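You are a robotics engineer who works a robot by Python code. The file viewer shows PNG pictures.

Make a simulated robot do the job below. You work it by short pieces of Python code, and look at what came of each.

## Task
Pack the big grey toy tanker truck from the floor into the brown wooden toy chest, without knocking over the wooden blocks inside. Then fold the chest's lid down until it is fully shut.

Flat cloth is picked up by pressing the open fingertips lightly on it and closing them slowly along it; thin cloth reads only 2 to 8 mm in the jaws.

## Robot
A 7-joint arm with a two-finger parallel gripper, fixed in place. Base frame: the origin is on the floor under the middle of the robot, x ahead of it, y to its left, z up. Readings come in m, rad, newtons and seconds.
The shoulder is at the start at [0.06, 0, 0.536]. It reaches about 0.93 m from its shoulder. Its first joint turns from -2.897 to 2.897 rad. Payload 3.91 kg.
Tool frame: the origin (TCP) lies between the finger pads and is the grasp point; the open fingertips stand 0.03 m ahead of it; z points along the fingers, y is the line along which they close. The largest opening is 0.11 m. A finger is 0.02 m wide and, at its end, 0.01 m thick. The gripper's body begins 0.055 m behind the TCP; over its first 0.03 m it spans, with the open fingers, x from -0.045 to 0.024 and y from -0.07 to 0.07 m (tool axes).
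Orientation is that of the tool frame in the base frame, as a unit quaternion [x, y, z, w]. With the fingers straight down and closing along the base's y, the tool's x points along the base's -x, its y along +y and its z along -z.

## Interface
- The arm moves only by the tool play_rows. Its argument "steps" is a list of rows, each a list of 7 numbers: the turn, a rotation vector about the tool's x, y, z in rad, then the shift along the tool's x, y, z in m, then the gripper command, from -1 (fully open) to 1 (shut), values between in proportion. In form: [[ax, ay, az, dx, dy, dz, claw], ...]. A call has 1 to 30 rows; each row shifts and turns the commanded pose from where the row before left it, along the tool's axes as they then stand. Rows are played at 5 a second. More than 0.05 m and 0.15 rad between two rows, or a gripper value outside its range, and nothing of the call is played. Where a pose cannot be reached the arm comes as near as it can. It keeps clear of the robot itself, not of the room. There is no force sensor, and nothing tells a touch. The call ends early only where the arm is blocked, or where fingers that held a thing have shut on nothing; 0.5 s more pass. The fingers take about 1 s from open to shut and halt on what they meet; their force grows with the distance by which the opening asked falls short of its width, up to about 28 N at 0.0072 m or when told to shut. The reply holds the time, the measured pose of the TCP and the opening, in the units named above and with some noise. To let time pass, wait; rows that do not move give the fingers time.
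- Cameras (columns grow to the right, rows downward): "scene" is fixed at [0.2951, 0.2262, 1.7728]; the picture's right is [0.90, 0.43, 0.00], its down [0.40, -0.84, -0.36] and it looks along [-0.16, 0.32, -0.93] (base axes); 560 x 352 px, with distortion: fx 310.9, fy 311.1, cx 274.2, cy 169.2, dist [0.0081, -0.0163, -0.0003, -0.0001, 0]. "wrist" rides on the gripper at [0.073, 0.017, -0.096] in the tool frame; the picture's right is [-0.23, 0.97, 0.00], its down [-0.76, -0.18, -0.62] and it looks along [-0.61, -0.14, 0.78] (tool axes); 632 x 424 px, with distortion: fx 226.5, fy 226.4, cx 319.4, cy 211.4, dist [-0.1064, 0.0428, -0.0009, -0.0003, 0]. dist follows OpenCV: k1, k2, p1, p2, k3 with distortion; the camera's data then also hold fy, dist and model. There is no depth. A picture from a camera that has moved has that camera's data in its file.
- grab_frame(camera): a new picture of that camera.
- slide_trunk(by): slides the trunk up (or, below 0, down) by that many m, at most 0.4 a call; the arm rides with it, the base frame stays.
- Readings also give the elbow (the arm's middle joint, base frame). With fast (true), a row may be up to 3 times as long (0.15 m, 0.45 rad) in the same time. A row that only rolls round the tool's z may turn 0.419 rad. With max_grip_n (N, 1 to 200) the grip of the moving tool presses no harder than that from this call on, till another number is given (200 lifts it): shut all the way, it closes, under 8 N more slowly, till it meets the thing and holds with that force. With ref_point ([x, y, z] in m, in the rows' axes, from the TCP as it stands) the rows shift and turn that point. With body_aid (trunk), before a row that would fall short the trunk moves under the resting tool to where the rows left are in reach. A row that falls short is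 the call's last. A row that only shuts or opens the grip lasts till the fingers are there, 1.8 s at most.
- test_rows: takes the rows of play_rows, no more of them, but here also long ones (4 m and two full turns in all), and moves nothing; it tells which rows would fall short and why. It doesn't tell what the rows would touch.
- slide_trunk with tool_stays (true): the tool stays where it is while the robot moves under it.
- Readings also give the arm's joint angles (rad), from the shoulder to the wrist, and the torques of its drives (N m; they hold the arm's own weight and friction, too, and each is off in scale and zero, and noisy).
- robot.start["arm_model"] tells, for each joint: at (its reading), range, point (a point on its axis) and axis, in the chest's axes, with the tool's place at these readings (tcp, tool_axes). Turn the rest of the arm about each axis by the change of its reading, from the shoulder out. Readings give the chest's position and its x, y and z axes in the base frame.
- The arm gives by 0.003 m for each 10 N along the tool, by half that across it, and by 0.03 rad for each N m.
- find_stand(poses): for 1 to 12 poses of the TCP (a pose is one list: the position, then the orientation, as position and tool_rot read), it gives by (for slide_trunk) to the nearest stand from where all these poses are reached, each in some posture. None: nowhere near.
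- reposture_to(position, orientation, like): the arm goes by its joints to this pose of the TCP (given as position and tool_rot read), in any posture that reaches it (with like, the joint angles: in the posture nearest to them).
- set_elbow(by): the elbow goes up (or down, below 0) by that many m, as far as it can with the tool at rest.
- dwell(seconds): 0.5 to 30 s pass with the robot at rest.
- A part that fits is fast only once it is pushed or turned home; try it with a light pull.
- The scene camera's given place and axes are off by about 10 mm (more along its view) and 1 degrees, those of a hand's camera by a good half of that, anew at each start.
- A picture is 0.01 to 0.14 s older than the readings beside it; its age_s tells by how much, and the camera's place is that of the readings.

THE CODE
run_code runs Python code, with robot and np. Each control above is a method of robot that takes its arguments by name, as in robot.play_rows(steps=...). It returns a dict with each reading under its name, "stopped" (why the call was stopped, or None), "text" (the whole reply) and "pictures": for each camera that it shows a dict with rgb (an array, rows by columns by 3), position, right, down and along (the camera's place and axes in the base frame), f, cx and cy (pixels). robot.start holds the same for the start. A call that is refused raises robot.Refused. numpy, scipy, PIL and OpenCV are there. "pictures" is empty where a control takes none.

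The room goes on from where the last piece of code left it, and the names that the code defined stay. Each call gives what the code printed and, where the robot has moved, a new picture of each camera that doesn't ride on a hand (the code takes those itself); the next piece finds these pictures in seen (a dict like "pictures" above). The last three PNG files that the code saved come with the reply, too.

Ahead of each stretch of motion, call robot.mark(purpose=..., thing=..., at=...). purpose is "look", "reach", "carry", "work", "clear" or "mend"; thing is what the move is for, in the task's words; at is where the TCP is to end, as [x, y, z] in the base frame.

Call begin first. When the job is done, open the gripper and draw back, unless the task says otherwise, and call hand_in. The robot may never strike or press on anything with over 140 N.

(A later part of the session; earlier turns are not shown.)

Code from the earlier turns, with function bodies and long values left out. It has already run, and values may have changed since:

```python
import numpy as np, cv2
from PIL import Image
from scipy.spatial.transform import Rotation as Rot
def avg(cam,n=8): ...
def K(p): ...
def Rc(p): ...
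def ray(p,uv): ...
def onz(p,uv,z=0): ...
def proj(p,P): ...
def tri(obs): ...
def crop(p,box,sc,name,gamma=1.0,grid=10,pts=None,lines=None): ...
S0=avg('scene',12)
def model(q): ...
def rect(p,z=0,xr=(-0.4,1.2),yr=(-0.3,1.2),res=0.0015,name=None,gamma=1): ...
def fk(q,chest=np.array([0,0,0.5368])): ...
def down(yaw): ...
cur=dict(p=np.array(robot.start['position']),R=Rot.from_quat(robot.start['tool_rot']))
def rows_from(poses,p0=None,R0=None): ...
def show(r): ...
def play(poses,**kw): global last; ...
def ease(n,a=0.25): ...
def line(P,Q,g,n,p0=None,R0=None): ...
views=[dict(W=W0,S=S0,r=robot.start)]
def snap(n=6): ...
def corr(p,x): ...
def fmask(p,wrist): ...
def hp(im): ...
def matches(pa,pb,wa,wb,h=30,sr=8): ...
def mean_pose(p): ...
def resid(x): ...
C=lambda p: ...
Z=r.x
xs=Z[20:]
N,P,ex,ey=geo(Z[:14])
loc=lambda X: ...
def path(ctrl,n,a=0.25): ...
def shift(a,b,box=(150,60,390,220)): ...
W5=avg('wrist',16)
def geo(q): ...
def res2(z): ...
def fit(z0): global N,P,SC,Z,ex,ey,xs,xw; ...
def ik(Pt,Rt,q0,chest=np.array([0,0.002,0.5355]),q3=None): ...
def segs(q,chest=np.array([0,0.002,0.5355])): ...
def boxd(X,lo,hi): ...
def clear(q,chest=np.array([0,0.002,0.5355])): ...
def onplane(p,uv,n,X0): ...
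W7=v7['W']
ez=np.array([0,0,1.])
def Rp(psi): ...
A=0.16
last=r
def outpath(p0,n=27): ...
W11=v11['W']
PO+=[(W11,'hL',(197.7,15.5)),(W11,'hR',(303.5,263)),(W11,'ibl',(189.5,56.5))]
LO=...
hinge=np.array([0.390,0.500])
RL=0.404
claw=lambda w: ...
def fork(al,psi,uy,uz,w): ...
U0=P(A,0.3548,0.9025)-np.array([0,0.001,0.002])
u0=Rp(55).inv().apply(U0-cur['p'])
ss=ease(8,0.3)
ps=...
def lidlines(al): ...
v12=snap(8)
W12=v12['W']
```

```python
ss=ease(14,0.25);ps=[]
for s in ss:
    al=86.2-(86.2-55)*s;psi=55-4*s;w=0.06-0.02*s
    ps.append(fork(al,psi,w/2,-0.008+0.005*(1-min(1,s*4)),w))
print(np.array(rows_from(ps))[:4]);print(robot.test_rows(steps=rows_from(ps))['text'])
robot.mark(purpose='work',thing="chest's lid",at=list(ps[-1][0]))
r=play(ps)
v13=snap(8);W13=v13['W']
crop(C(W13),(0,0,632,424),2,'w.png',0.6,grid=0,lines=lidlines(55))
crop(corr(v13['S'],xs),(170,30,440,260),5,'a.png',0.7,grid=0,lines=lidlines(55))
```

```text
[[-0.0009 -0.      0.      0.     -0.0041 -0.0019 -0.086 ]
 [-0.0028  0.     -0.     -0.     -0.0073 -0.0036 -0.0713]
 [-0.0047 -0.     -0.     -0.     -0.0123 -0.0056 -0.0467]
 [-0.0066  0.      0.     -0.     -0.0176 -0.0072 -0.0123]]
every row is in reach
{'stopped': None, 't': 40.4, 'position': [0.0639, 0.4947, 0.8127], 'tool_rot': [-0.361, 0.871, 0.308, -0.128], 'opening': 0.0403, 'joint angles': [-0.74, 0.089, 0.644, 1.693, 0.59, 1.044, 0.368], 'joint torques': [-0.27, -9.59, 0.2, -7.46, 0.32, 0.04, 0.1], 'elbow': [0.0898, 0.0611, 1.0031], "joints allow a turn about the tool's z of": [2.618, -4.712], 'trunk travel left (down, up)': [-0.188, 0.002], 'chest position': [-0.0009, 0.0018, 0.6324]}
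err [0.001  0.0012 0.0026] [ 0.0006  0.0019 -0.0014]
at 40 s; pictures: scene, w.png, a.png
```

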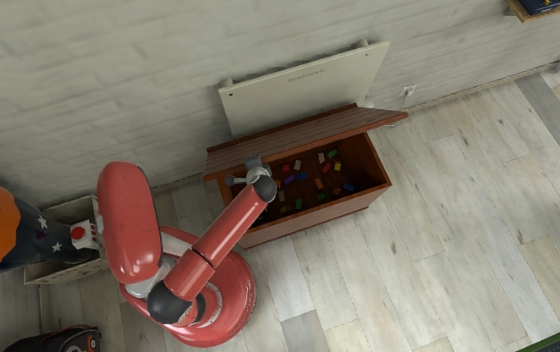

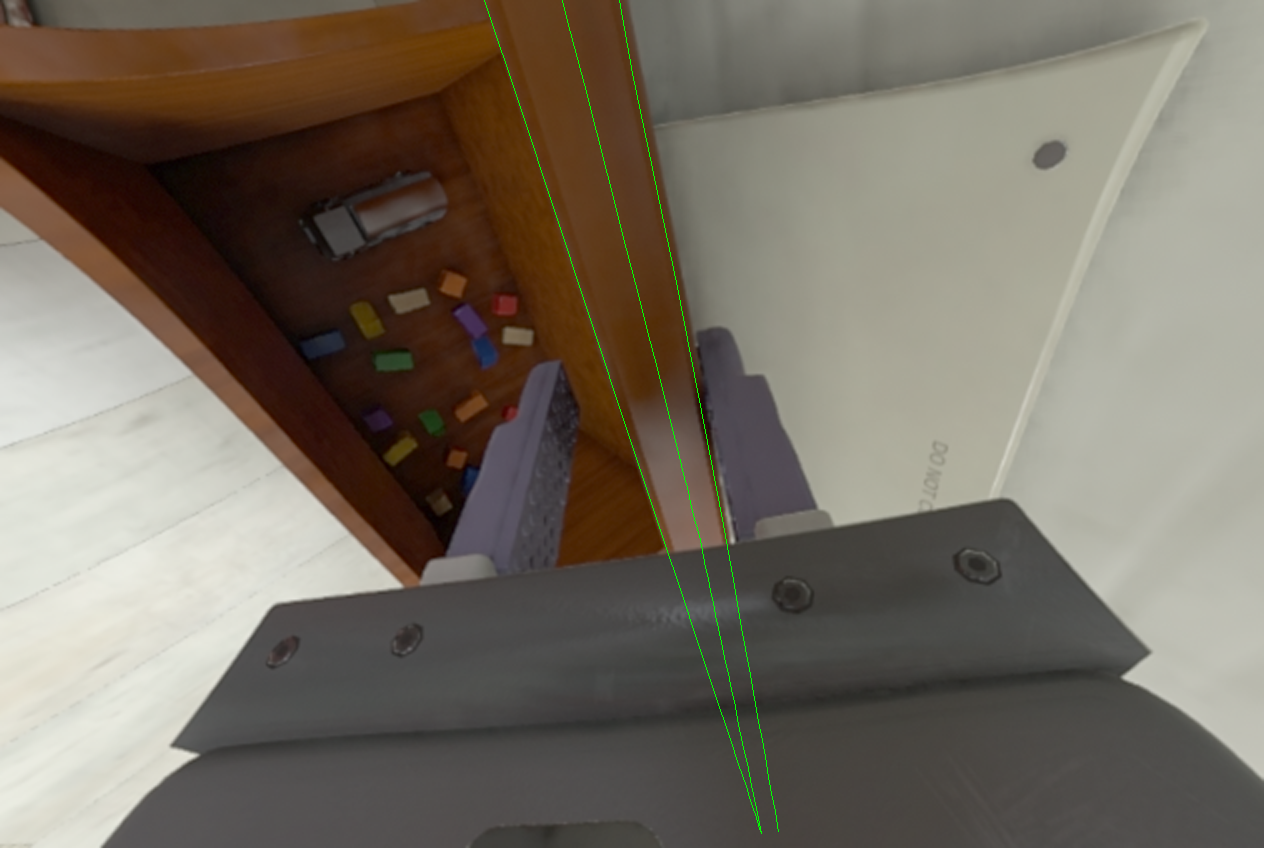

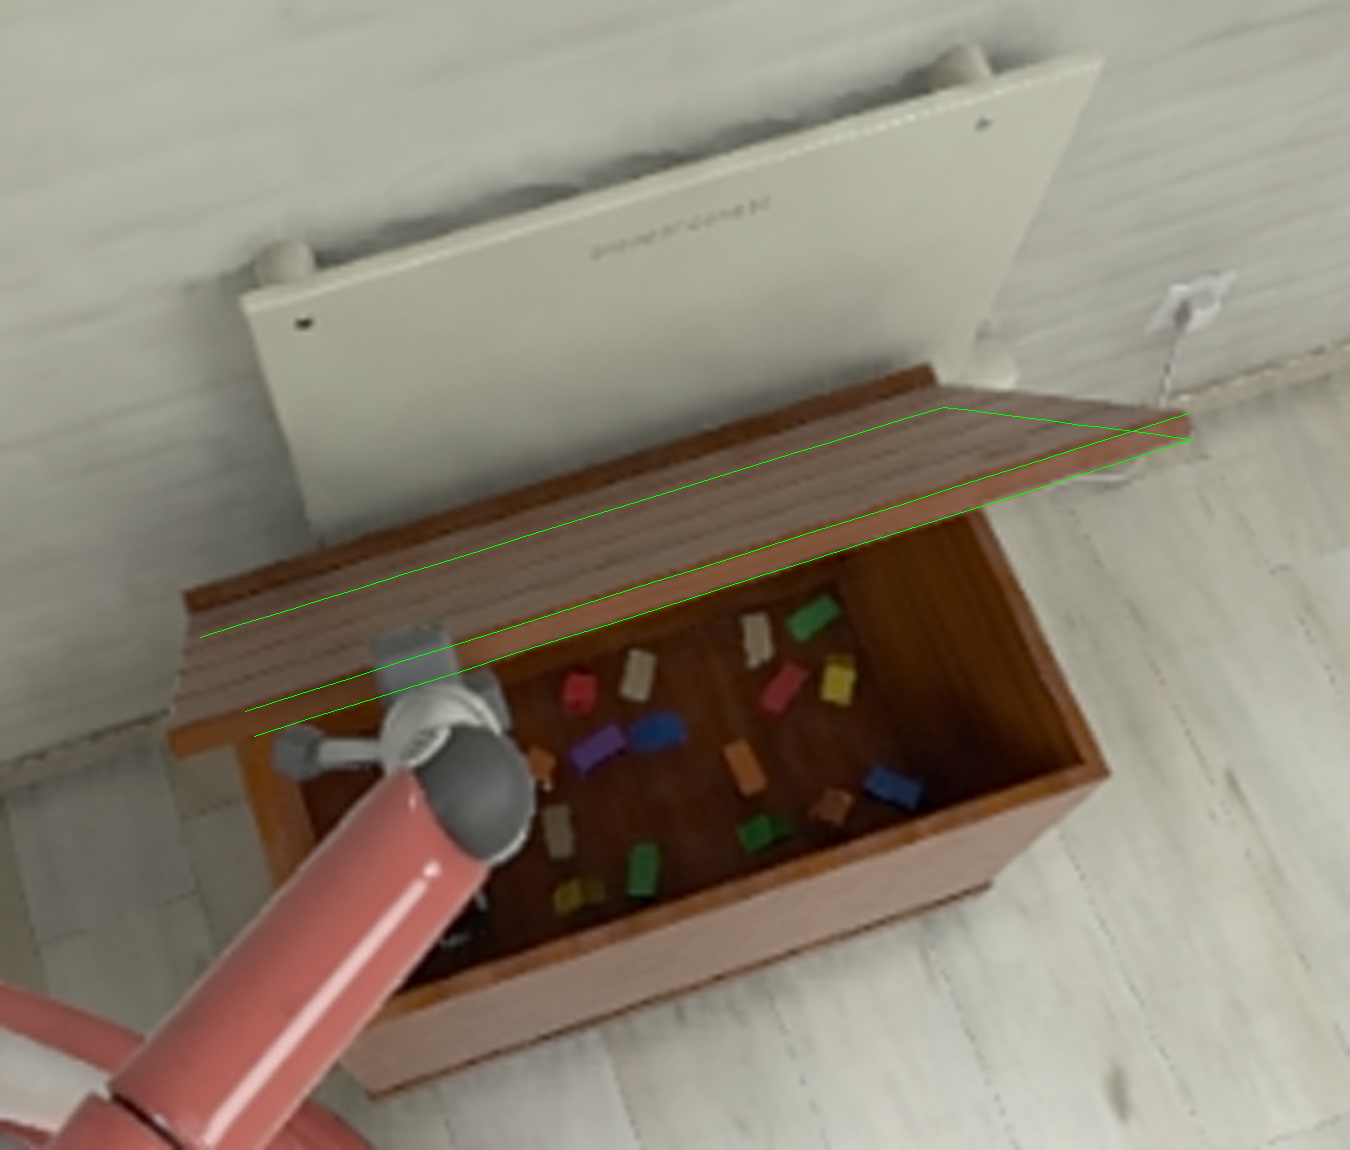

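```python
def tipfork(al,psi,rho,w):
    if al>psi: return fork(al,psi,w/2,0.03-rho,w)
    a=np.radians(al);U=P(A,hinge[0]-(RL-rho)*np.cos(a),hinge[1]+(RL-rho)*np.sin(a));R=Rp(psi)
    return (U-R.apply([0,w/2,0.03])-np.array([0,0.001,0.002]),R,claw(w))
ps=[tipfork(55-41*s,51-15*s,0.038,0.04+0.008*s) for s in ease(16,0.25)]
fin=[tipfork(14*(1-s),36+2*s,0.038,0.048+0.027*min(1,s*2)) for s in ease(8,0.3)]
print(robot.test_rows(steps=rows_from(ps+fin))['text'])
robot.mark(purpose='work',thing="chest's lid",at=list(fin[-1][0]))
r=play(ps)
v14=snap(8);W14=v14['W']
crop(C(W14),(0,0,632,424),2,'w.png',0.6,grid=0,lines=lidlines(14))
crop(corr(v14['S'],xs),(170,70,440,290),5,'a.png',0.7,grid=0,lines=lidlines(14))
```

```text
every row is in reach
{'stopped': None, 't': 43.9, 'position': [0.1715, 0.3853, 0.5864], 'tool_rot': [-0.341, 0.822, 0.421, -0.174], 'opening': 0.0469, 'joint angles': [-0.442, 0.3, 0.466, 2.321, 1.194, 0.89, -0.86], 'joint torques': [-1.71, -12.12, 3.19, -5.56, 0.89, 1.23, 0.05], 'elbow': [0.1833, 0.0757, 0.9793], "joints allow a turn about the tool's z of": [3.84, -4.363], 'trunk travel left (down, up)': [-0.188, 0.002], 'chest position': [0.0015, 0.0023, 0.6326]}
err [ 0.0018 -0.0011  0.0016] [-0.0037  0.0011 -0.0021]
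at 44 s; pictures: scene, w.png, a.png
```

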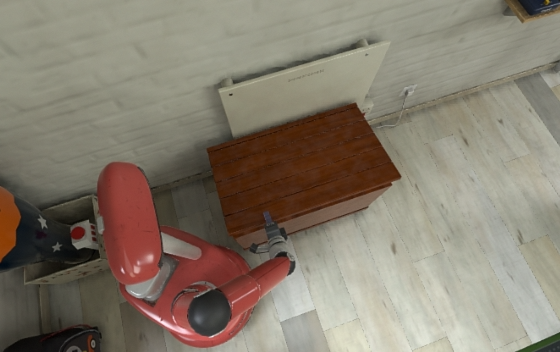

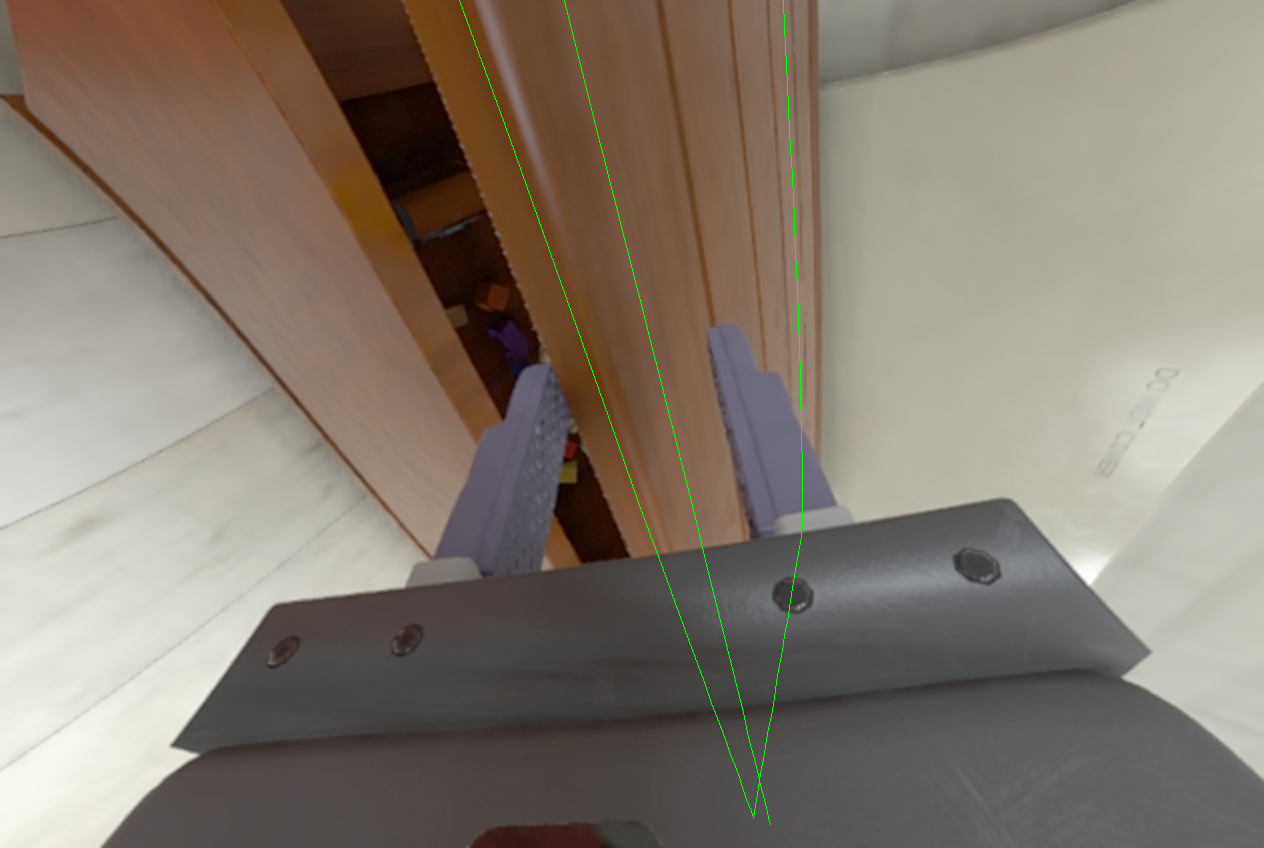

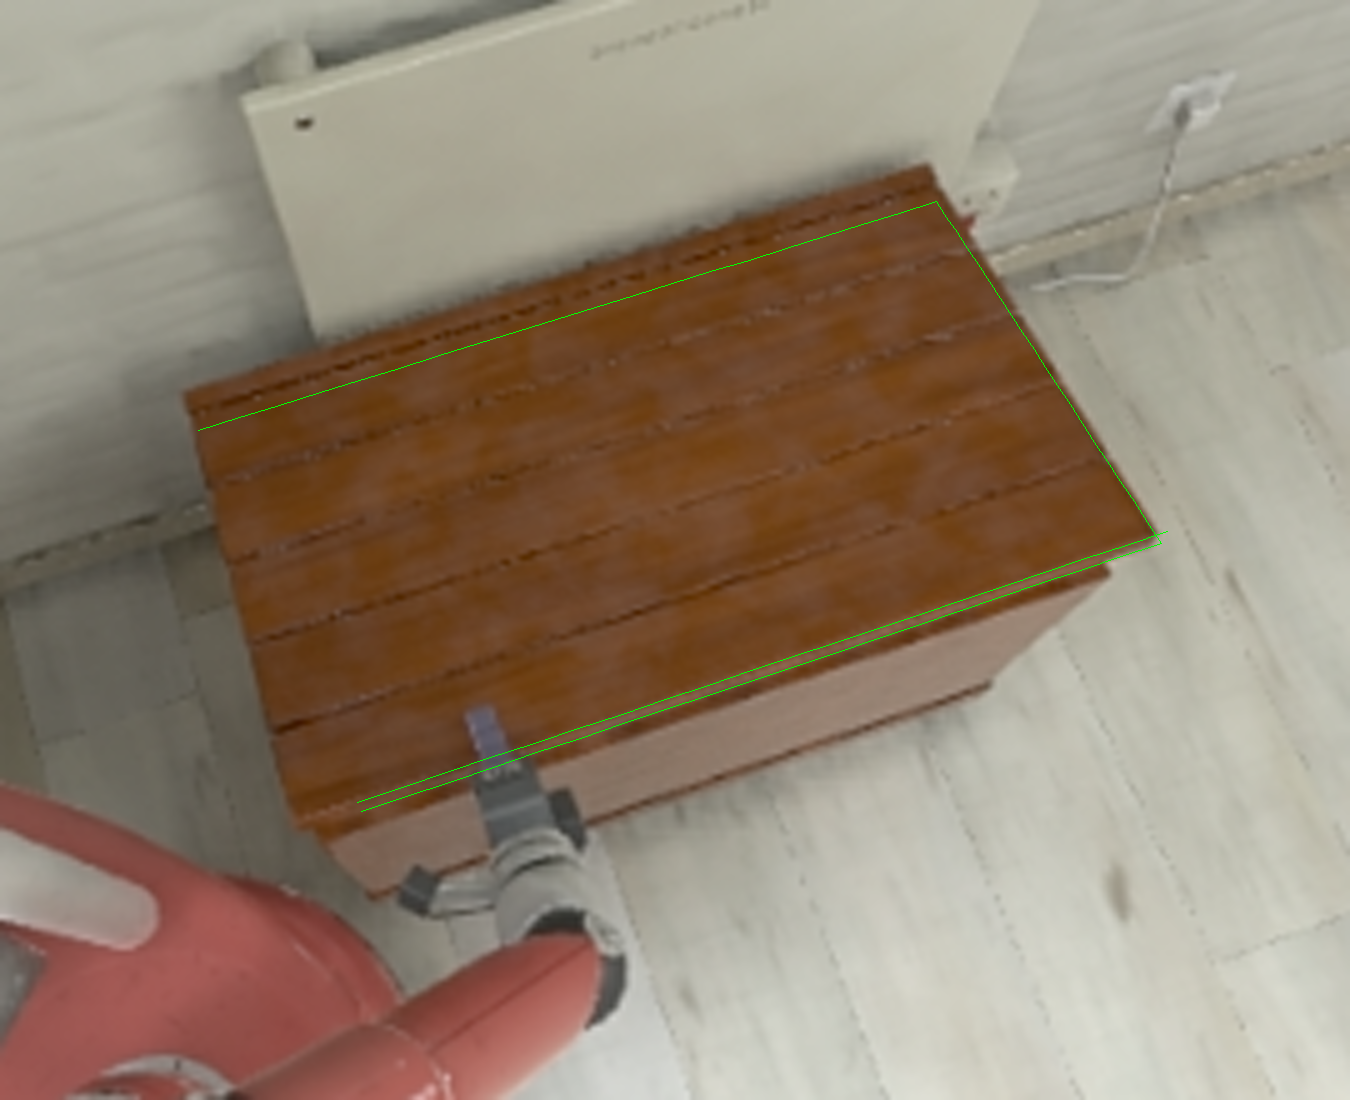

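```python
W14b=avg('wrist',8);print(np.abs(W14b['rgb']-W14['rgb']).mean())
Rt=Rot.from_quat(last['tool_rot']);c=C(W14);pt=W14['position']-Rt.apply([0.073,0.017,-0.096]);print(pt,last['position'])
o=Rt.inv().apply(c['position']-pt);w=last['opening']
for u in[(201,1),(235,86),(267,166),(295,231),(314,277)]:
    d=Rt.inv().apply(ray(c,u));X=o+d*(-w/2-o[1])/d[1];print(u,X,loc(pt+Rt.apply(X)))
print('tip',loc(pt+Rt.apply([0,-w/2,0.03])))
for u in[(106,1),(160,95),(215,195)]:print('rim outer',loc(onz(c,u,0.474)))
for u in[(142,1),(195,100),(245,200)]:print('rim inner',loc(onz(c,u,0.474)))
crop(c,(220,130,390,300),7,'a.png',0.6,pts=proj(c,pt+Rt.apply([[x,y,z] for x in(.01,-.01) for y in(-w/2,w/2) for z in(.03,.02,.01,0)])))
crop(c,(90,0,290,110),7,'b.png',0.6)
```

```text
0.7387494340120213
[0.1709 0.3844 0.5873] [0.1715, 0.3853, 0.5864]
(201, 1) [ 0.0979 -0.0235  0.0287] [0.0609 0.0029 0.5514]
(235, 86) [ 0.0659 -0.0235  0.0273] [0.0929 0.0018 0.5522]
(267, 166) [ 0.0224 -0.0235  0.0258] [0.1363 0.0008 0.5531]
(295, 231) [-0.0312 -0.0235  0.0267] [0.1899 0.0016 0.5526]
(314, 277) [-0.0856 -0.0234  0.0249] [0.2444 0.0002 0.5538]
tip [0.1587 0.0042 0.5507]
rim outer [ 0.0421 -0.0008  0.474 ]
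rim outer [ 0.0871 -0.0037  0.474 ]
rim outer [ 0.1682 -0.0069  0.474 ]
rim inner [0.0419 0.0172 0.474 ]
rim inner [0.0973 0.0172 0.474 ]
rim inner [0.1902 0.0156 0.474 ]
at 44 s; pictures: a.png, b.png
```

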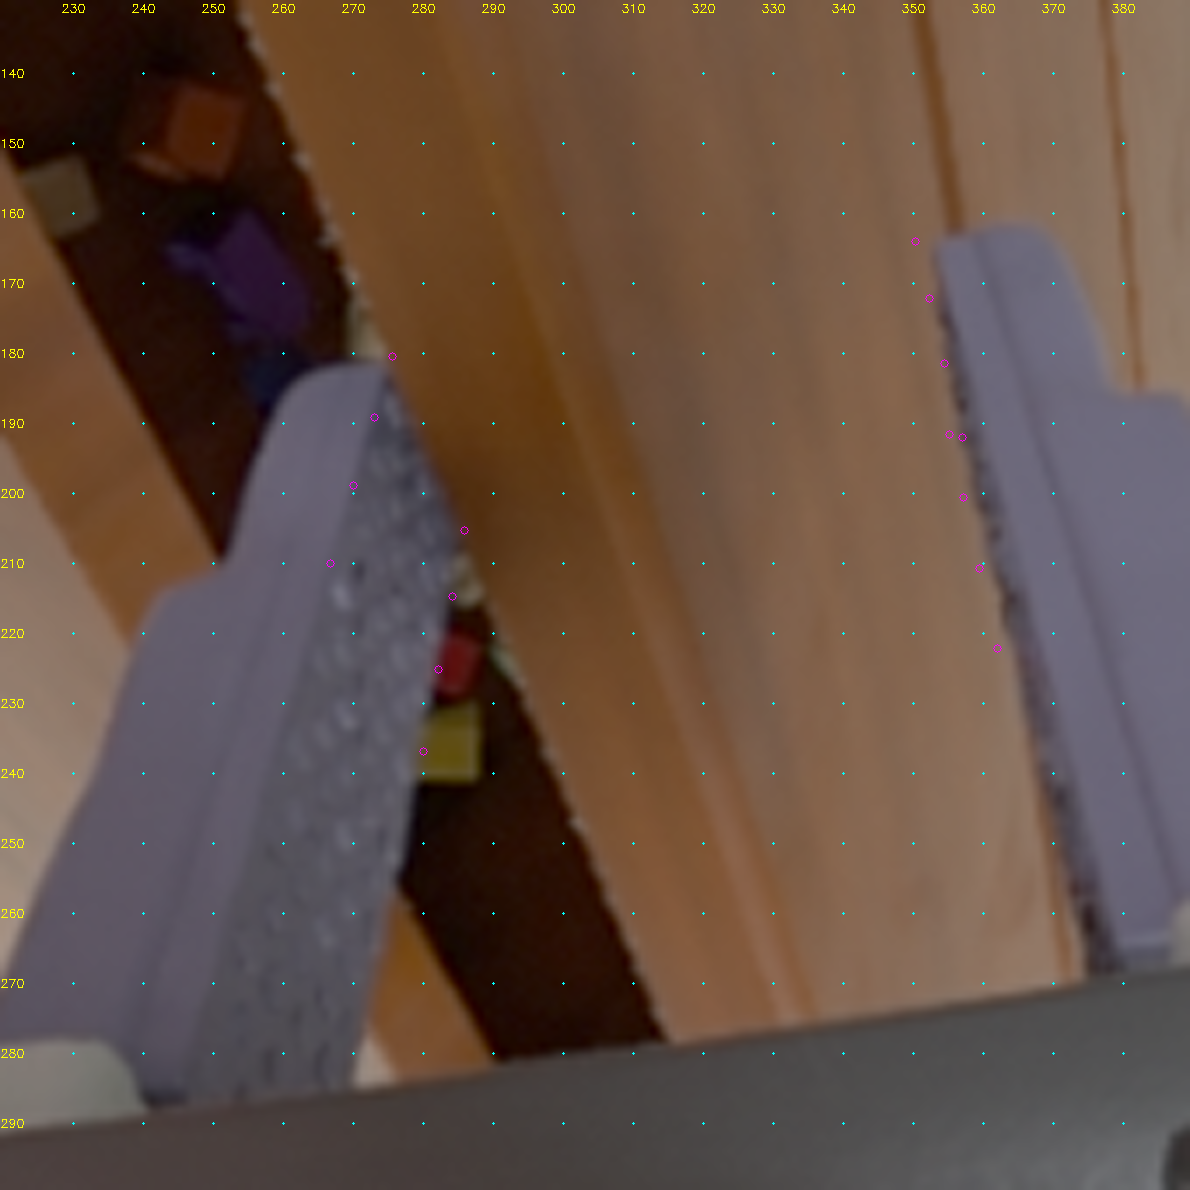

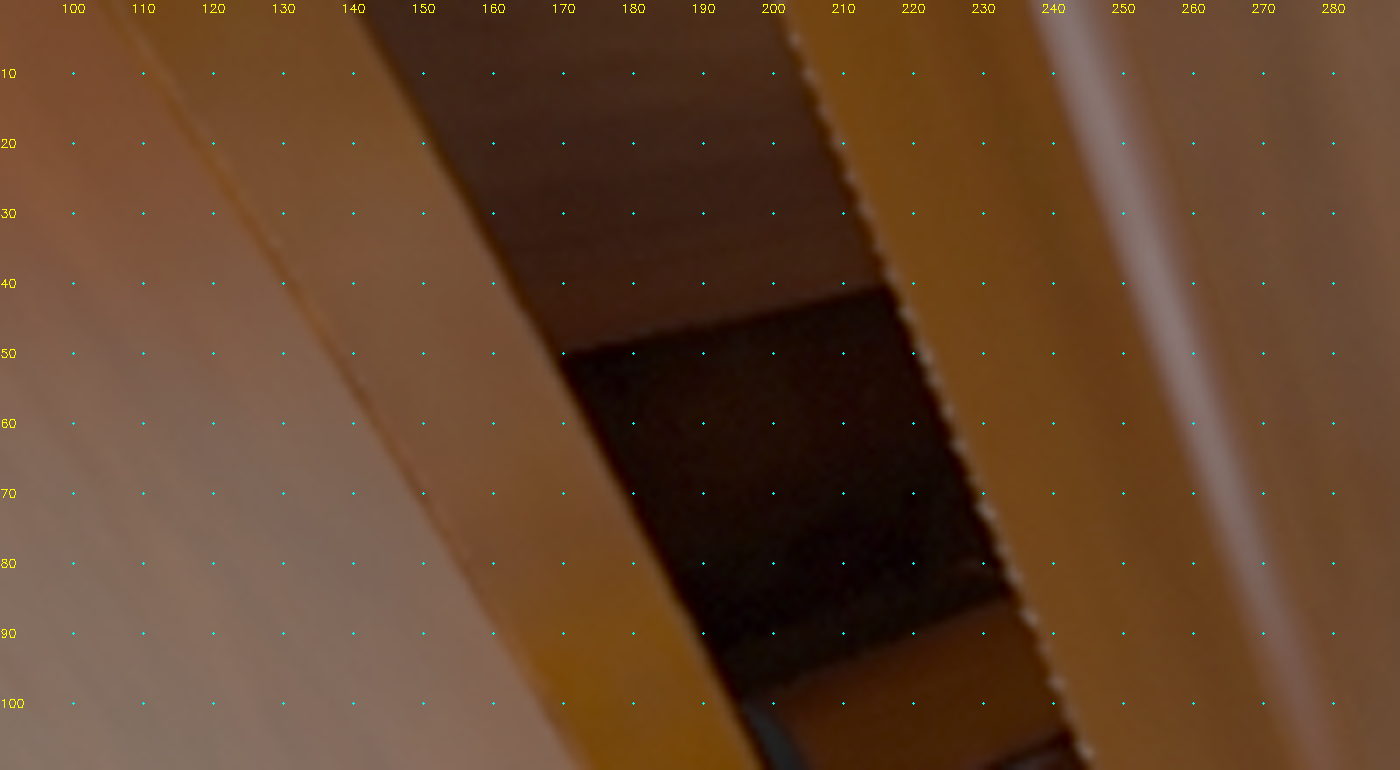

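```python
def Y(q):
    p,R,pts,ax=fk(q);g=np.array([0,0,1.])
    cols=[]
    for i,v in[(2,ax[2]),(2,np.cross(ax[3],ax[2])),(3,ax[4]),(3,np.cross(ax[3],ax[4])),(6,R[:,2]),(6,R[:,0])]:
        cols.append([np.cross(v,g)@ax[j] if j<=i else 0 for j in range(7)])
    return np.c_[np.array(cols).T,np.eye(7)]
free=[views[i]['r'] for i in(0,1,2,9,10,11,12)]
sg=np.array([.4,.4,.3,.3,.08,.08,.06])
Ym=np.vstack([Y(r['joint angles'])/sg[:,None] for r in free]);tm=np.concatenate([r['joint torques']/sg for r in free])
th=np.linalg.lstsq(Ym,tm,rcond=None)[0];print(th,np.std(Ym@th-tm))
def force(r,off=(0,0,0.03)):
    q=r['joint angles'];p,R,pts,ax=fk(q);X=p+R@np.array(off)
    J=np.array([np.cross(ax[j],X-pts[j]) for j in range(7)]);d=np.array(r['joint torques'])-Y(q)@th
    F=-np.linalg.lstsq(J/sg[:,None],d/sg,rcond=None)[0];return np.array([F@ex,F@ey,F[2]]).round(1),d.round(2)
for i,v in enumerate(views):print(i,force(v['r']))
S14=avg('scene',16)
crop(S14,(365,155,410,200),20,'a.png',0.7,grid=5)
crop(S14,(215,210,260,255),20,'b.png',0.7,grid=5)
```

```text
[20.4     3.5277  7.0767 -0.9288  1.169   0.0503 -0.6013  1.0555  0.1634
 -0.4036  0.0274 -0.0408  0.0302] 0.6775577938697733
0 (array([ 0. ,  0.1, -0.1]), array([-0.25,  0.14,  0.1 , -0.11, -0.04,  0.  , -0.  ]))
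1 (array([-0.1,  0.1, -0.3]), array([ 0.49, -0.49, -0.16,  0.12,  0.05, -0.05, -0.03]))
2 (array([0. , 0. , 0.6]), array([ 0.06,  0.53,  0.06, -0.11, -0.01,  0.04, -0.03]))
3 (array([-0. , -0.2,  0.6]), array([ 0.07,  0.15,  0.22,  0.51, -0.04, -0.05, -0.02]))
4 (array([-0. ,  0.2, -2.4]), array([-0.31, -1.17, -0.17, -0.8 , -0.02,  0.04,  0.05]))
5 (array([ 0.3, -0. , -3.5]), array([-0.35, -1.14,  0.55, -1.39,  0.04,  0.05,  0.01]))
6 (array([-0.1,  0.1, -3.2]), array([ 0.12, -1.31,  0.5 , -1.07,  0.03,  0.05, -0.01]))
7 (array([-0. , -0.2, -2.5]), array([-0.57, -1.87, -0.02,  0.11, -0.06, -0.11,  0.12]))
8 (array([-0.5, -0.5, -1.8]), array([ 0.24, -1.27,  0.32, -0.54, -0.06, -0.14, -0.04]))
9 (array([-0.2,  0.1, -0.2]), array([-0.15, -0.  , -0.02, -0.29, -0.05,  0.05, -0.  ]))
10 (array([ 0.3,  0. , -0.5]), array([ 0.04, -0.38,  0.01,  0.4 ,  0.05, -0.04,  0.06]))
11 (array([-0.2, -0.2, -0.2]), array([ 0.37, -0.04,  0.17,  0.02,  0.02, -0.09, -0.06]))
12 (array([0.2, 0. , 0.4]), array([-0.56,  0.25, -0.16, -0.04, -0.01,  0.09,  0.06]))
13 (array([ 0.8,  2.5, -0.1]), array([ 0.33, -0.44, -0.6 ,  0.43, -0.33,  0.31,  0.04]))
14 (array([-0.1, -3.3, -1.7]), array([-1.1 , -0.78,  1.52, -0.64,  0.37,  0.53, -0.02]))
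at 44 s; pictures: a.png, b.png
```

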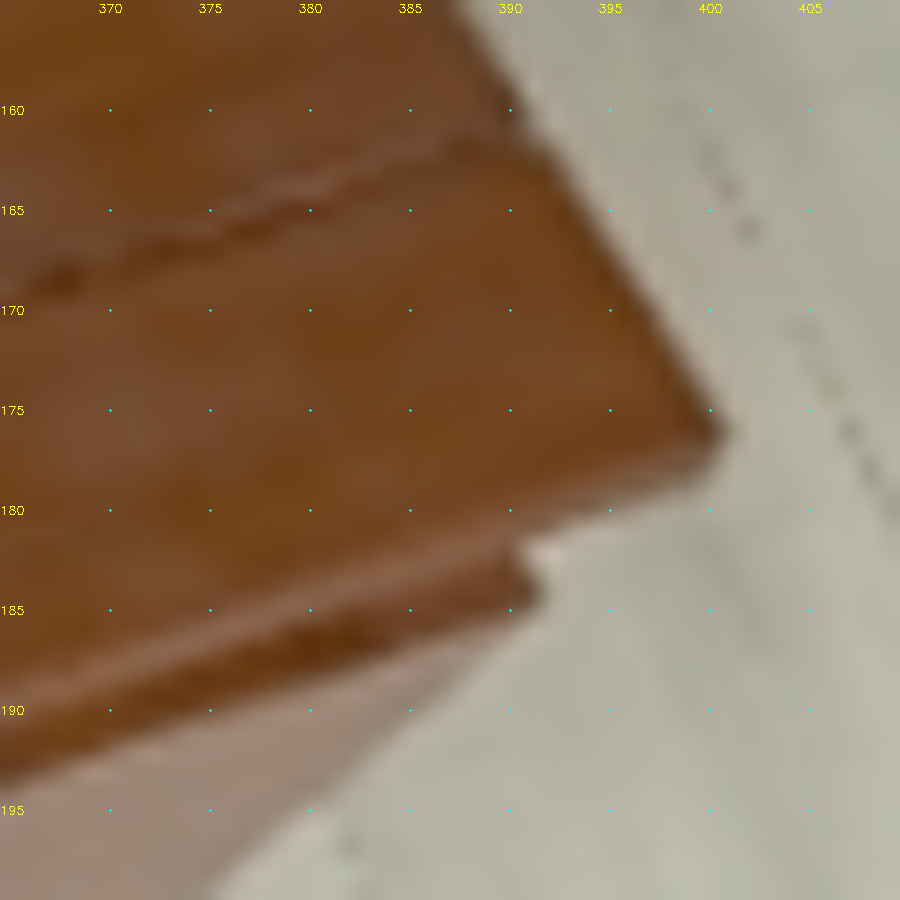

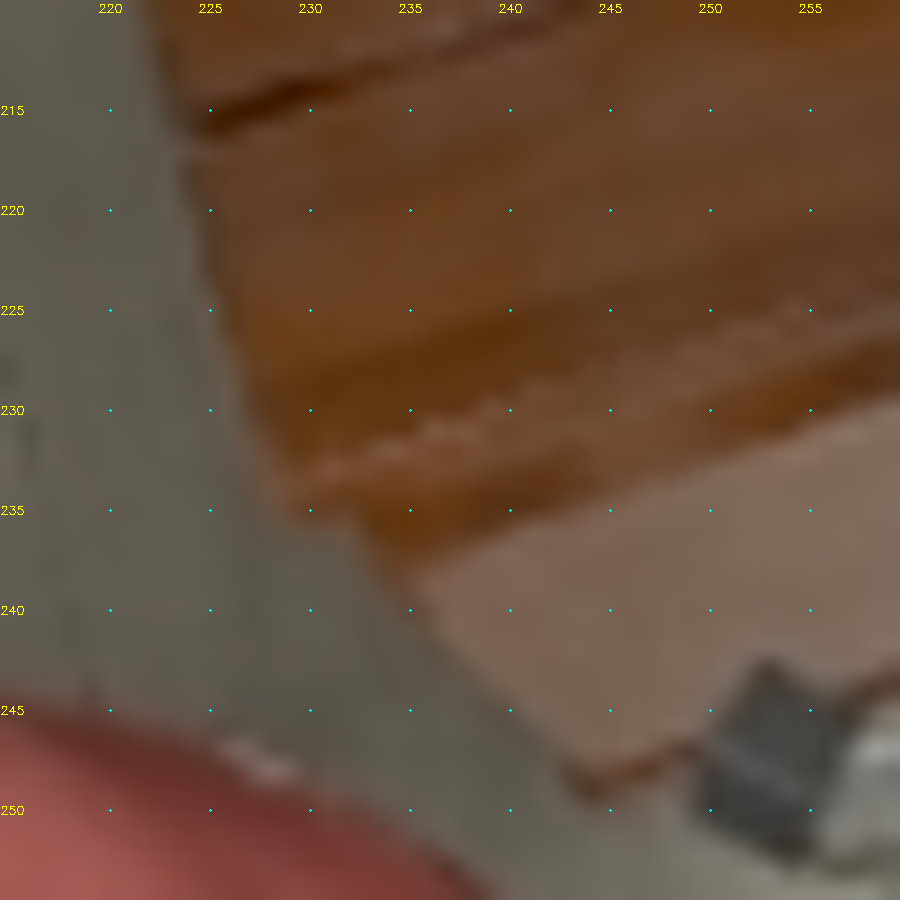

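```python
for u in[(120,20),(140,54),(160,89),(170,107),(220,193),(236,225)]:print('rim outer',loc(onz(c,u,0.474)))
tip0=np.array([0.0042,0.5507])
way=[(0.0042,0.548),(0.004,0.541),(0.0038,0.531),(0.0035,0.520),(0.003,0.509),(0.0025,0.499),(0.002,0.491),(0.0012,0.4855),(-0.001,0.482),(-0.005,0.480),(-0.009,0.477),(-0.012,0.472),(-0.013,0.467),(-0.013,0.464)]
p0=cur['p'].copy()
ps=[(p0+(b-tip0[0])*ey+(z-tip0[1])*ez,Rp(36),claw(0.048)) for b,z in way]
print(robot.test_rows(steps=rows_from(ps))['text'])
robot.mark(purpose='work',thing="chest's lid",at=list(ps[-1][0]))
r=play(ps);print(force(r))
v15=snap(8);W15=v15['W']
crop(C(W15),(0,0,632,424),2,'w.png',0.6,grid=0)
crop(corr(v15['S'],xs),(170,70,440,290),5,'a.png',0.7,grid=0)
```

```text
rim outer [ 0.0491 -0.0002  0.474 ]
rim outer [ 0.0643 -0.001   0.474 ]
rim outer [ 0.0839 -0.0016  0.474 ]
rim outer [ 0.0956 -0.0019  0.474 ]
rim outer [ 0.1694 -0.0021  0.474 ]
rim outer [ 0.2053 -0.0049  0.474 ]
every row is in reach
{'stopped': None, 't': 47.6, 'position': [0.1793, 0.3747, 0.498], 'tool_rot': [-0.341, 0.822, 0.421, -0.175], 'opening': 0.0466, 'joint angles': [-0.426, 0.555, 0.45, 2.347, 1.292, 0.752, -1.162], 'joint torques': [-0.68, -13.9, 2.67, -2.51, 0.33, 0.76, 0.07], 'elbow': [0.2572, 0.1063, 0.9321], "joints allow a turn about the tool's z of": [4.189, -4.189], 'trunk travel left (down, up)': [-0.188, 0.002], 'chest position': [0.0016, 0.0024, 0.6326]}
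err [-0.0026  0.0005 -0.0001] [-0.0044  0.0028 -0.0013]
(array([ 0.2, -0.3,  0.8]), array([-0.07,  0.21, -0.07,  0.69,  0.03, -0.08, -0.  ]))
at 48 s; pictures: scene, w.png, a.png
```

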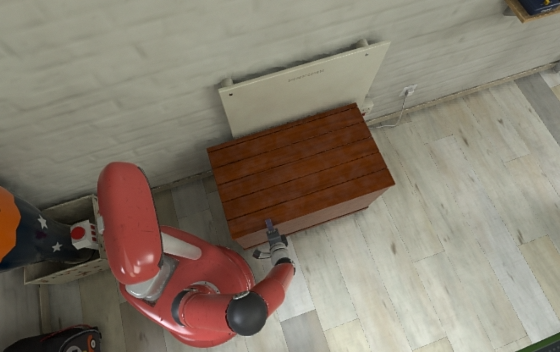

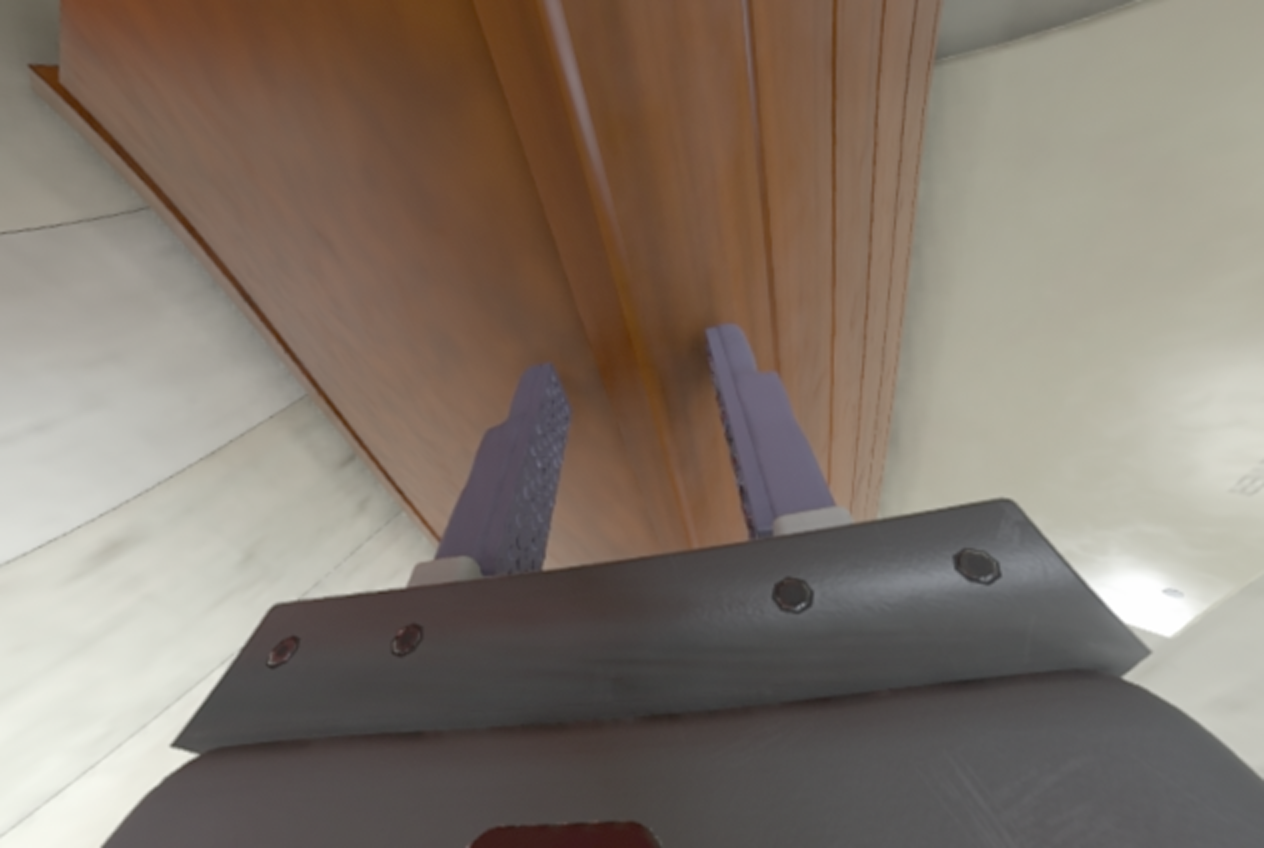

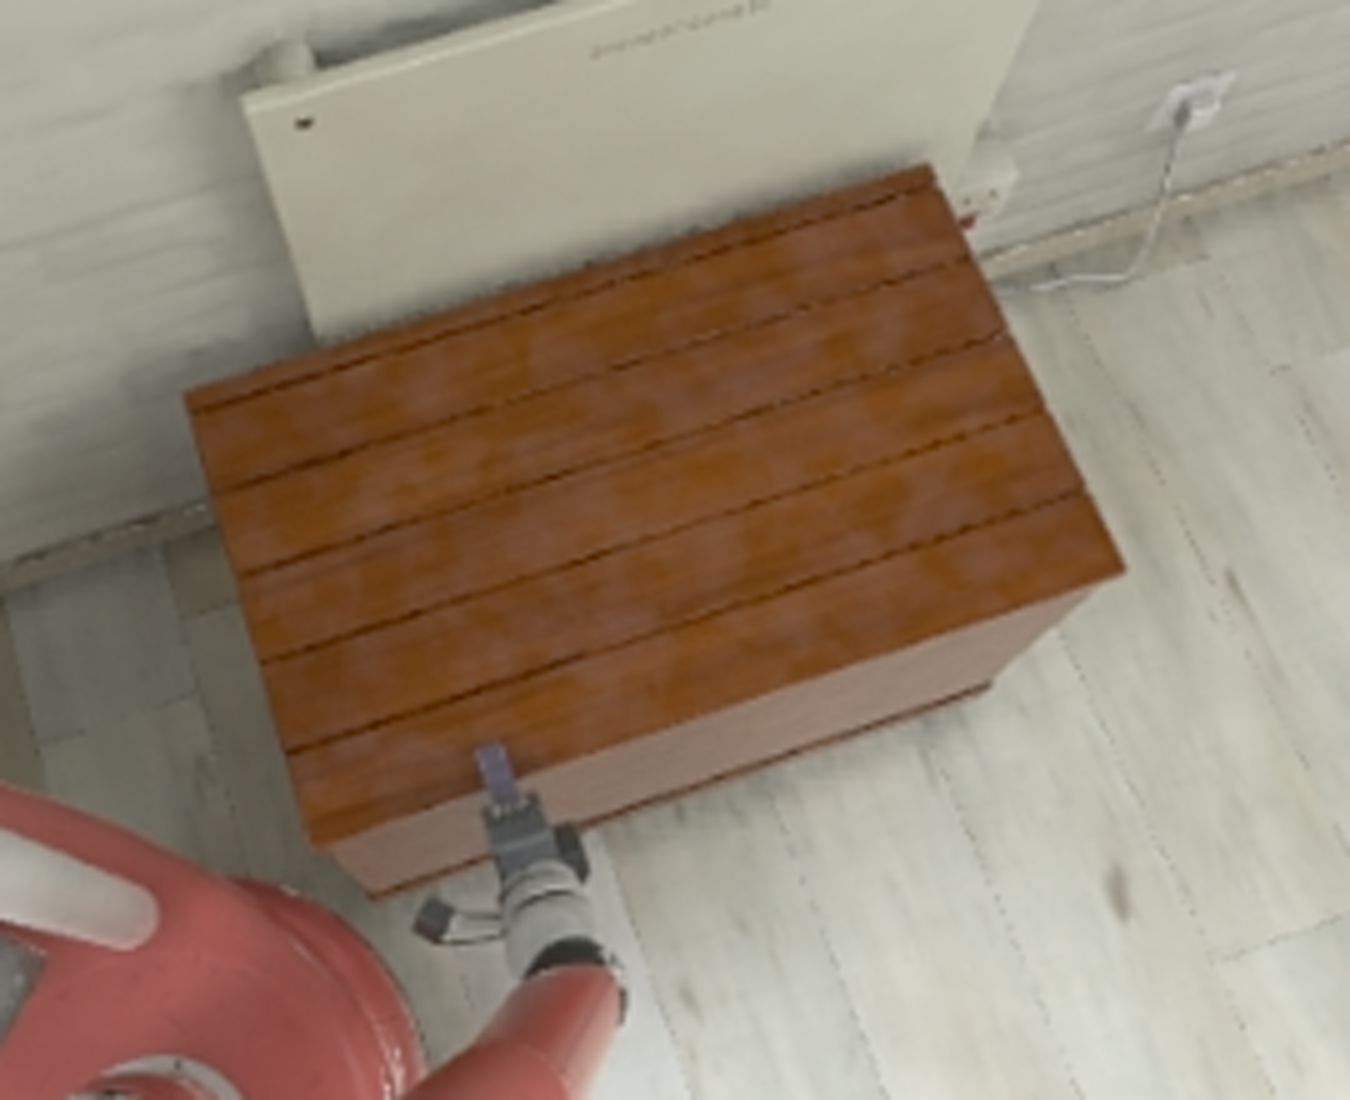

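```python
c=C(W15)
for b in(-0.003,-0.006):
    print(b,[loc(onplane(c,u,ey,P(0,b,0))) for u in[(237,1),(270,107),(300,192),(274,1),(310,135),(346,270)]])
s=corr(v15['S'],xs)
for u in[(395,183.7),(232,239),(355.8,102.3),(206.5,148.3)]:print([loc(onz(s,u,z)) for z in(0.493,0.498)])
Rt=Rot.from_quat(last['tool_rot']);pt=W15['position']-Rt.apply([0.073,0.017,-0.096])
print('upper tip',loc(pt+Rt.apply([0,.0233,.03])),'lower',loc(pt+Rt.apply([0,-.0233,.03])))
crop(c,(200,0,400,280),4,'a.png',0.8)
```

```text
-0.003 [array([ 0.0642, -0.003 ,  0.4774]), array([ 0.1061, -0.003 ,  0.4751]), array([ 0.1591, -0.003 ,  0.4752]), array([ 0.0694, -0.003 ,  0.4968]), array([ 0.121 , -0.003 ,  0.4964]), array([ 0.2289, -0.003 ,  0.4959])]
-0.006 [array([ 0.065 , -0.006 ,  0.4809]), array([ 0.1053, -0.006 ,  0.4786]), array([ 0.1563, -0.006 ,  0.4788]), array([ 0.07  , -0.006 ,  0.4996]), array([ 0.1196, -0.006 ,  0.4992]), array([ 0.2235, -0.006 ,  0.4987])]
[array([ 0.7254, -0.0042,  0.493 ]), array([ 0.7231, -0.005 ,  0.498 ])]
[array([-0.0024, -0.0058,  0.493 ]), array([-0.0019, -0.0066,  0.498 ])]
[array([0.7277, 0.4198, 0.493 ]), array([0.7254, 0.4173, 0.498 ])]
[array([-0.0021,  0.419 ,  0.493 ]), array([-0.0016,  0.4165,  0.498 ])]
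upper tip [0.1582 0.0184 0.5016] lower [ 0.1582 -0.0089  0.4637]
at 48 s; pictures: a.png
```

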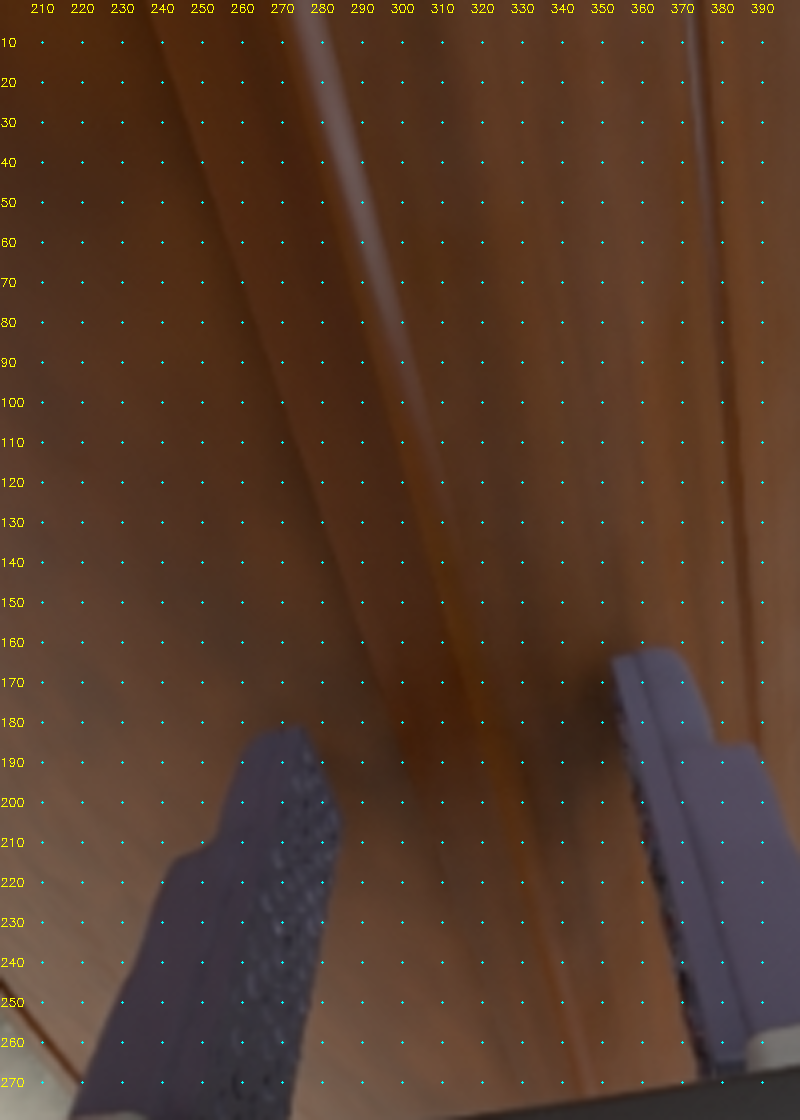

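```python
Q=cur['p']-0.0075*ez
robot.mark(purpose='work',thing="chest's lid",at=list(Q))
r=play(line(Q,Rp(36),claw(0.048),3));print(force(r))
v16=snap(8);W16=v16['W']
crop(C(W16),(200,0,400,280),4,'a.png',0.8)
def edge(S):
    g=S['rgb'][...,2];out=[]
    for v in range(168,182):
        row=g[v,380:402];out.append(380+np.sum(np.clip((row[-4:].mean()-row)/(row[-4:].mean()-row[:3].mean()),-.2,1.2)))
    return np.mean(out)
print(edge(v15['S']),edge(v16['S']))
```

```text
{'stopped': None, 't': 48.5, 'position': [0.1815, 0.3753, 0.4948], 'tool_rot': [-0.34, 0.819, 0.427, -0.176], 'opening': 0.0485, 'joint angles': [-0.419, 0.578, 0.45, 2.344, 1.3, 0.756, -1.187], 'joint torques': [-0.44, -10.63, 0.54, -1.07, -0.58, -1.64, 0.03], 'elbow': [0.2657, 0.1107, 0.927], "joints allow a turn about the tool's z of": [4.189, -4.189], 'trunk travel left (down, up)': [-0.188, 0.002], 'chest position': [0.0014, 0.0019, 0.6329]}
err [-0.0004  0.0011  0.0042] [-0.0179  0.0005 -0.0029]
(array([ 0.7,  0.5, 14. ]), array([ 0.17,  3.69, -2.3 ,  1.99, -0.87, -2.5 , -0.04]))
391.5823955294103 391.5602925284873
at 48 s; pictures: scene, w.png, a.png
```

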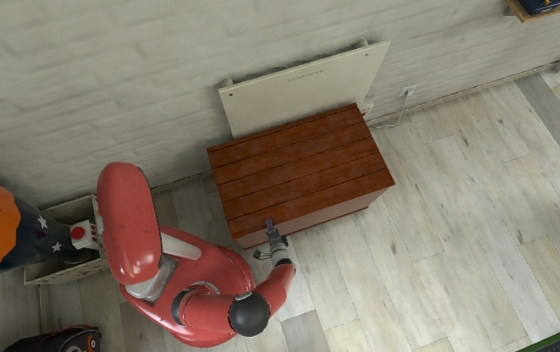

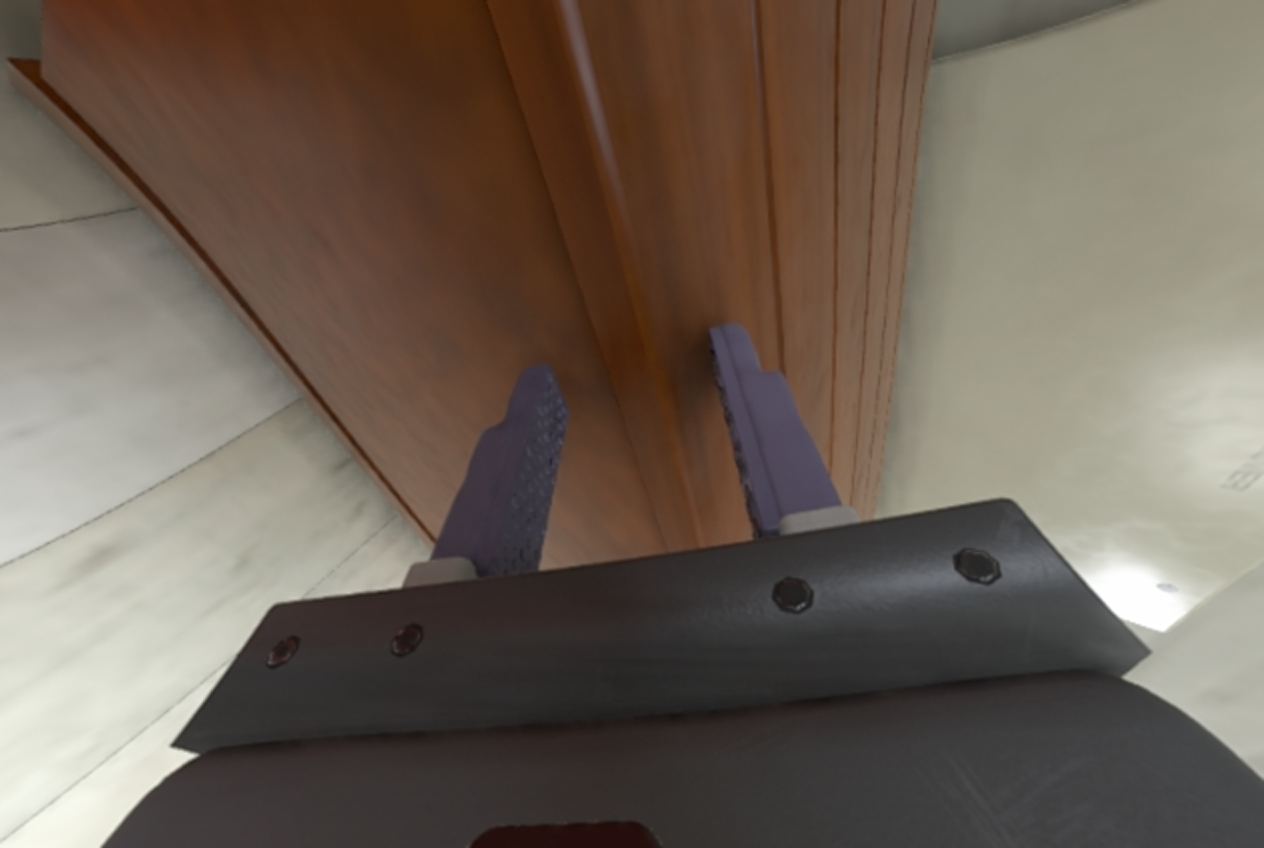

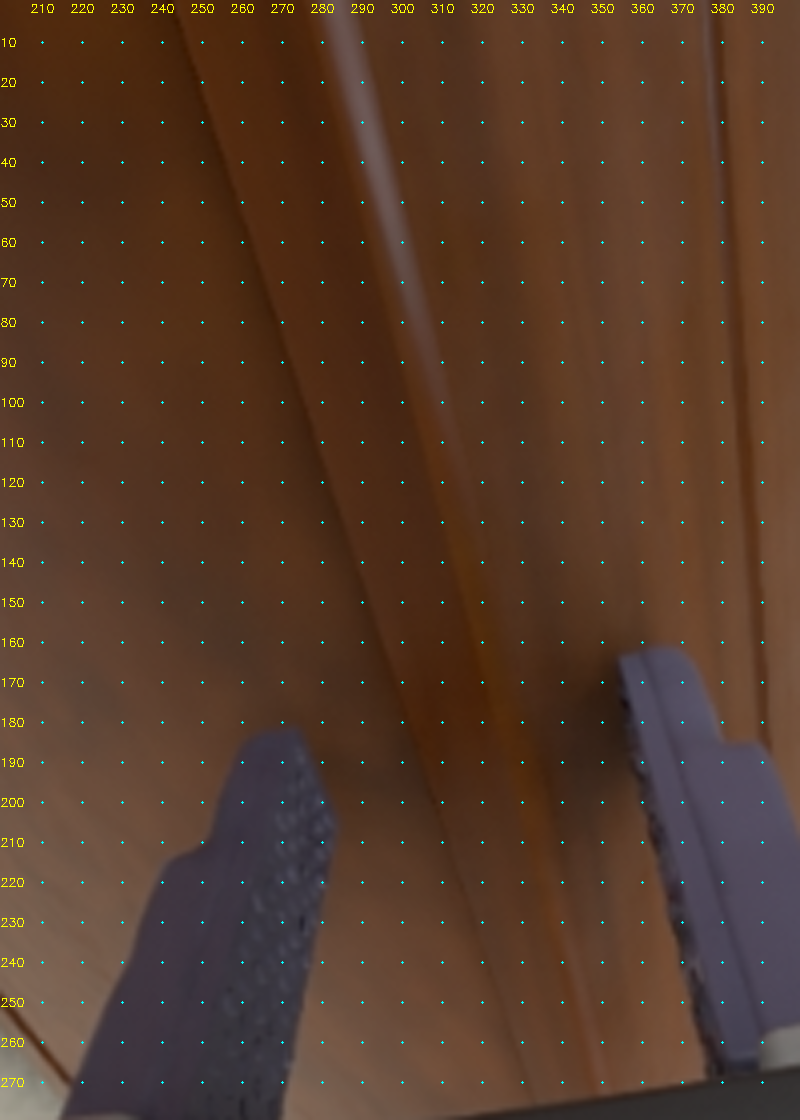

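```python
p0=cur['p'].copy()
X=path([p0,p0-0.035*ey+0.035*ez,p0-0.07*ey+0.14*ez+0.03*ex],8,0.3)
ps=[(x,Rp(36),g) for x,g in zip(X,np.linspace(0.0,-1,8))]
t=robot.test_rows(steps=rows_from(ps))['text'];print(t)
if 'every row' in t:
    robot.mark(purpose='clear',thing="chest's lid",at=list(ps[-1][0]))
    r=play(ps);print(force(r))
    v17=snap(8);print(edge(v17['S']))
    both=np.vstack([S0['rgb'],v17['S']['rgb']]).astype(np.uint8)
    Image.fromarray(both).resize((1120,1408),Image.LANCZOS).save('a.png')
```

```text
every row is in reach
{'stopped': None, 't': 50.4, 'position': [0.2512, 0.3461, 0.6328], 'tool_rot': [-0.338, 0.825, 0.418, -0.175], 'opening': 0.1098, 'joint angles': [-0.307, 0.251, 0.368, 2.178, 0.972, 1.127, -0.733], 'joint torques': [-0.48, -11.76, 1.29, -6.13, 0.69, 0.73, -0.01], 'elbow': [0.1791, 0.0523, 0.9848], "joints allow a turn about the tool's z of": [3.84, -2.269], 'trunk travel left (down, up)': [-0.188, 0.002], 'chest position': [0.0015, 0.0022, 0.6326]}
err [-0.0013  0.0003  0.0022] [0.002  0.0013 0.0067]
(array([ 0.1,  0.5, -1. ]), array([ 0.13, -0.13,  0.03, -0.5 ,  0.03,  0.12, -0.08]))
391.55598903010207
at 50 s; pictures: scene, w.png, a.png
```

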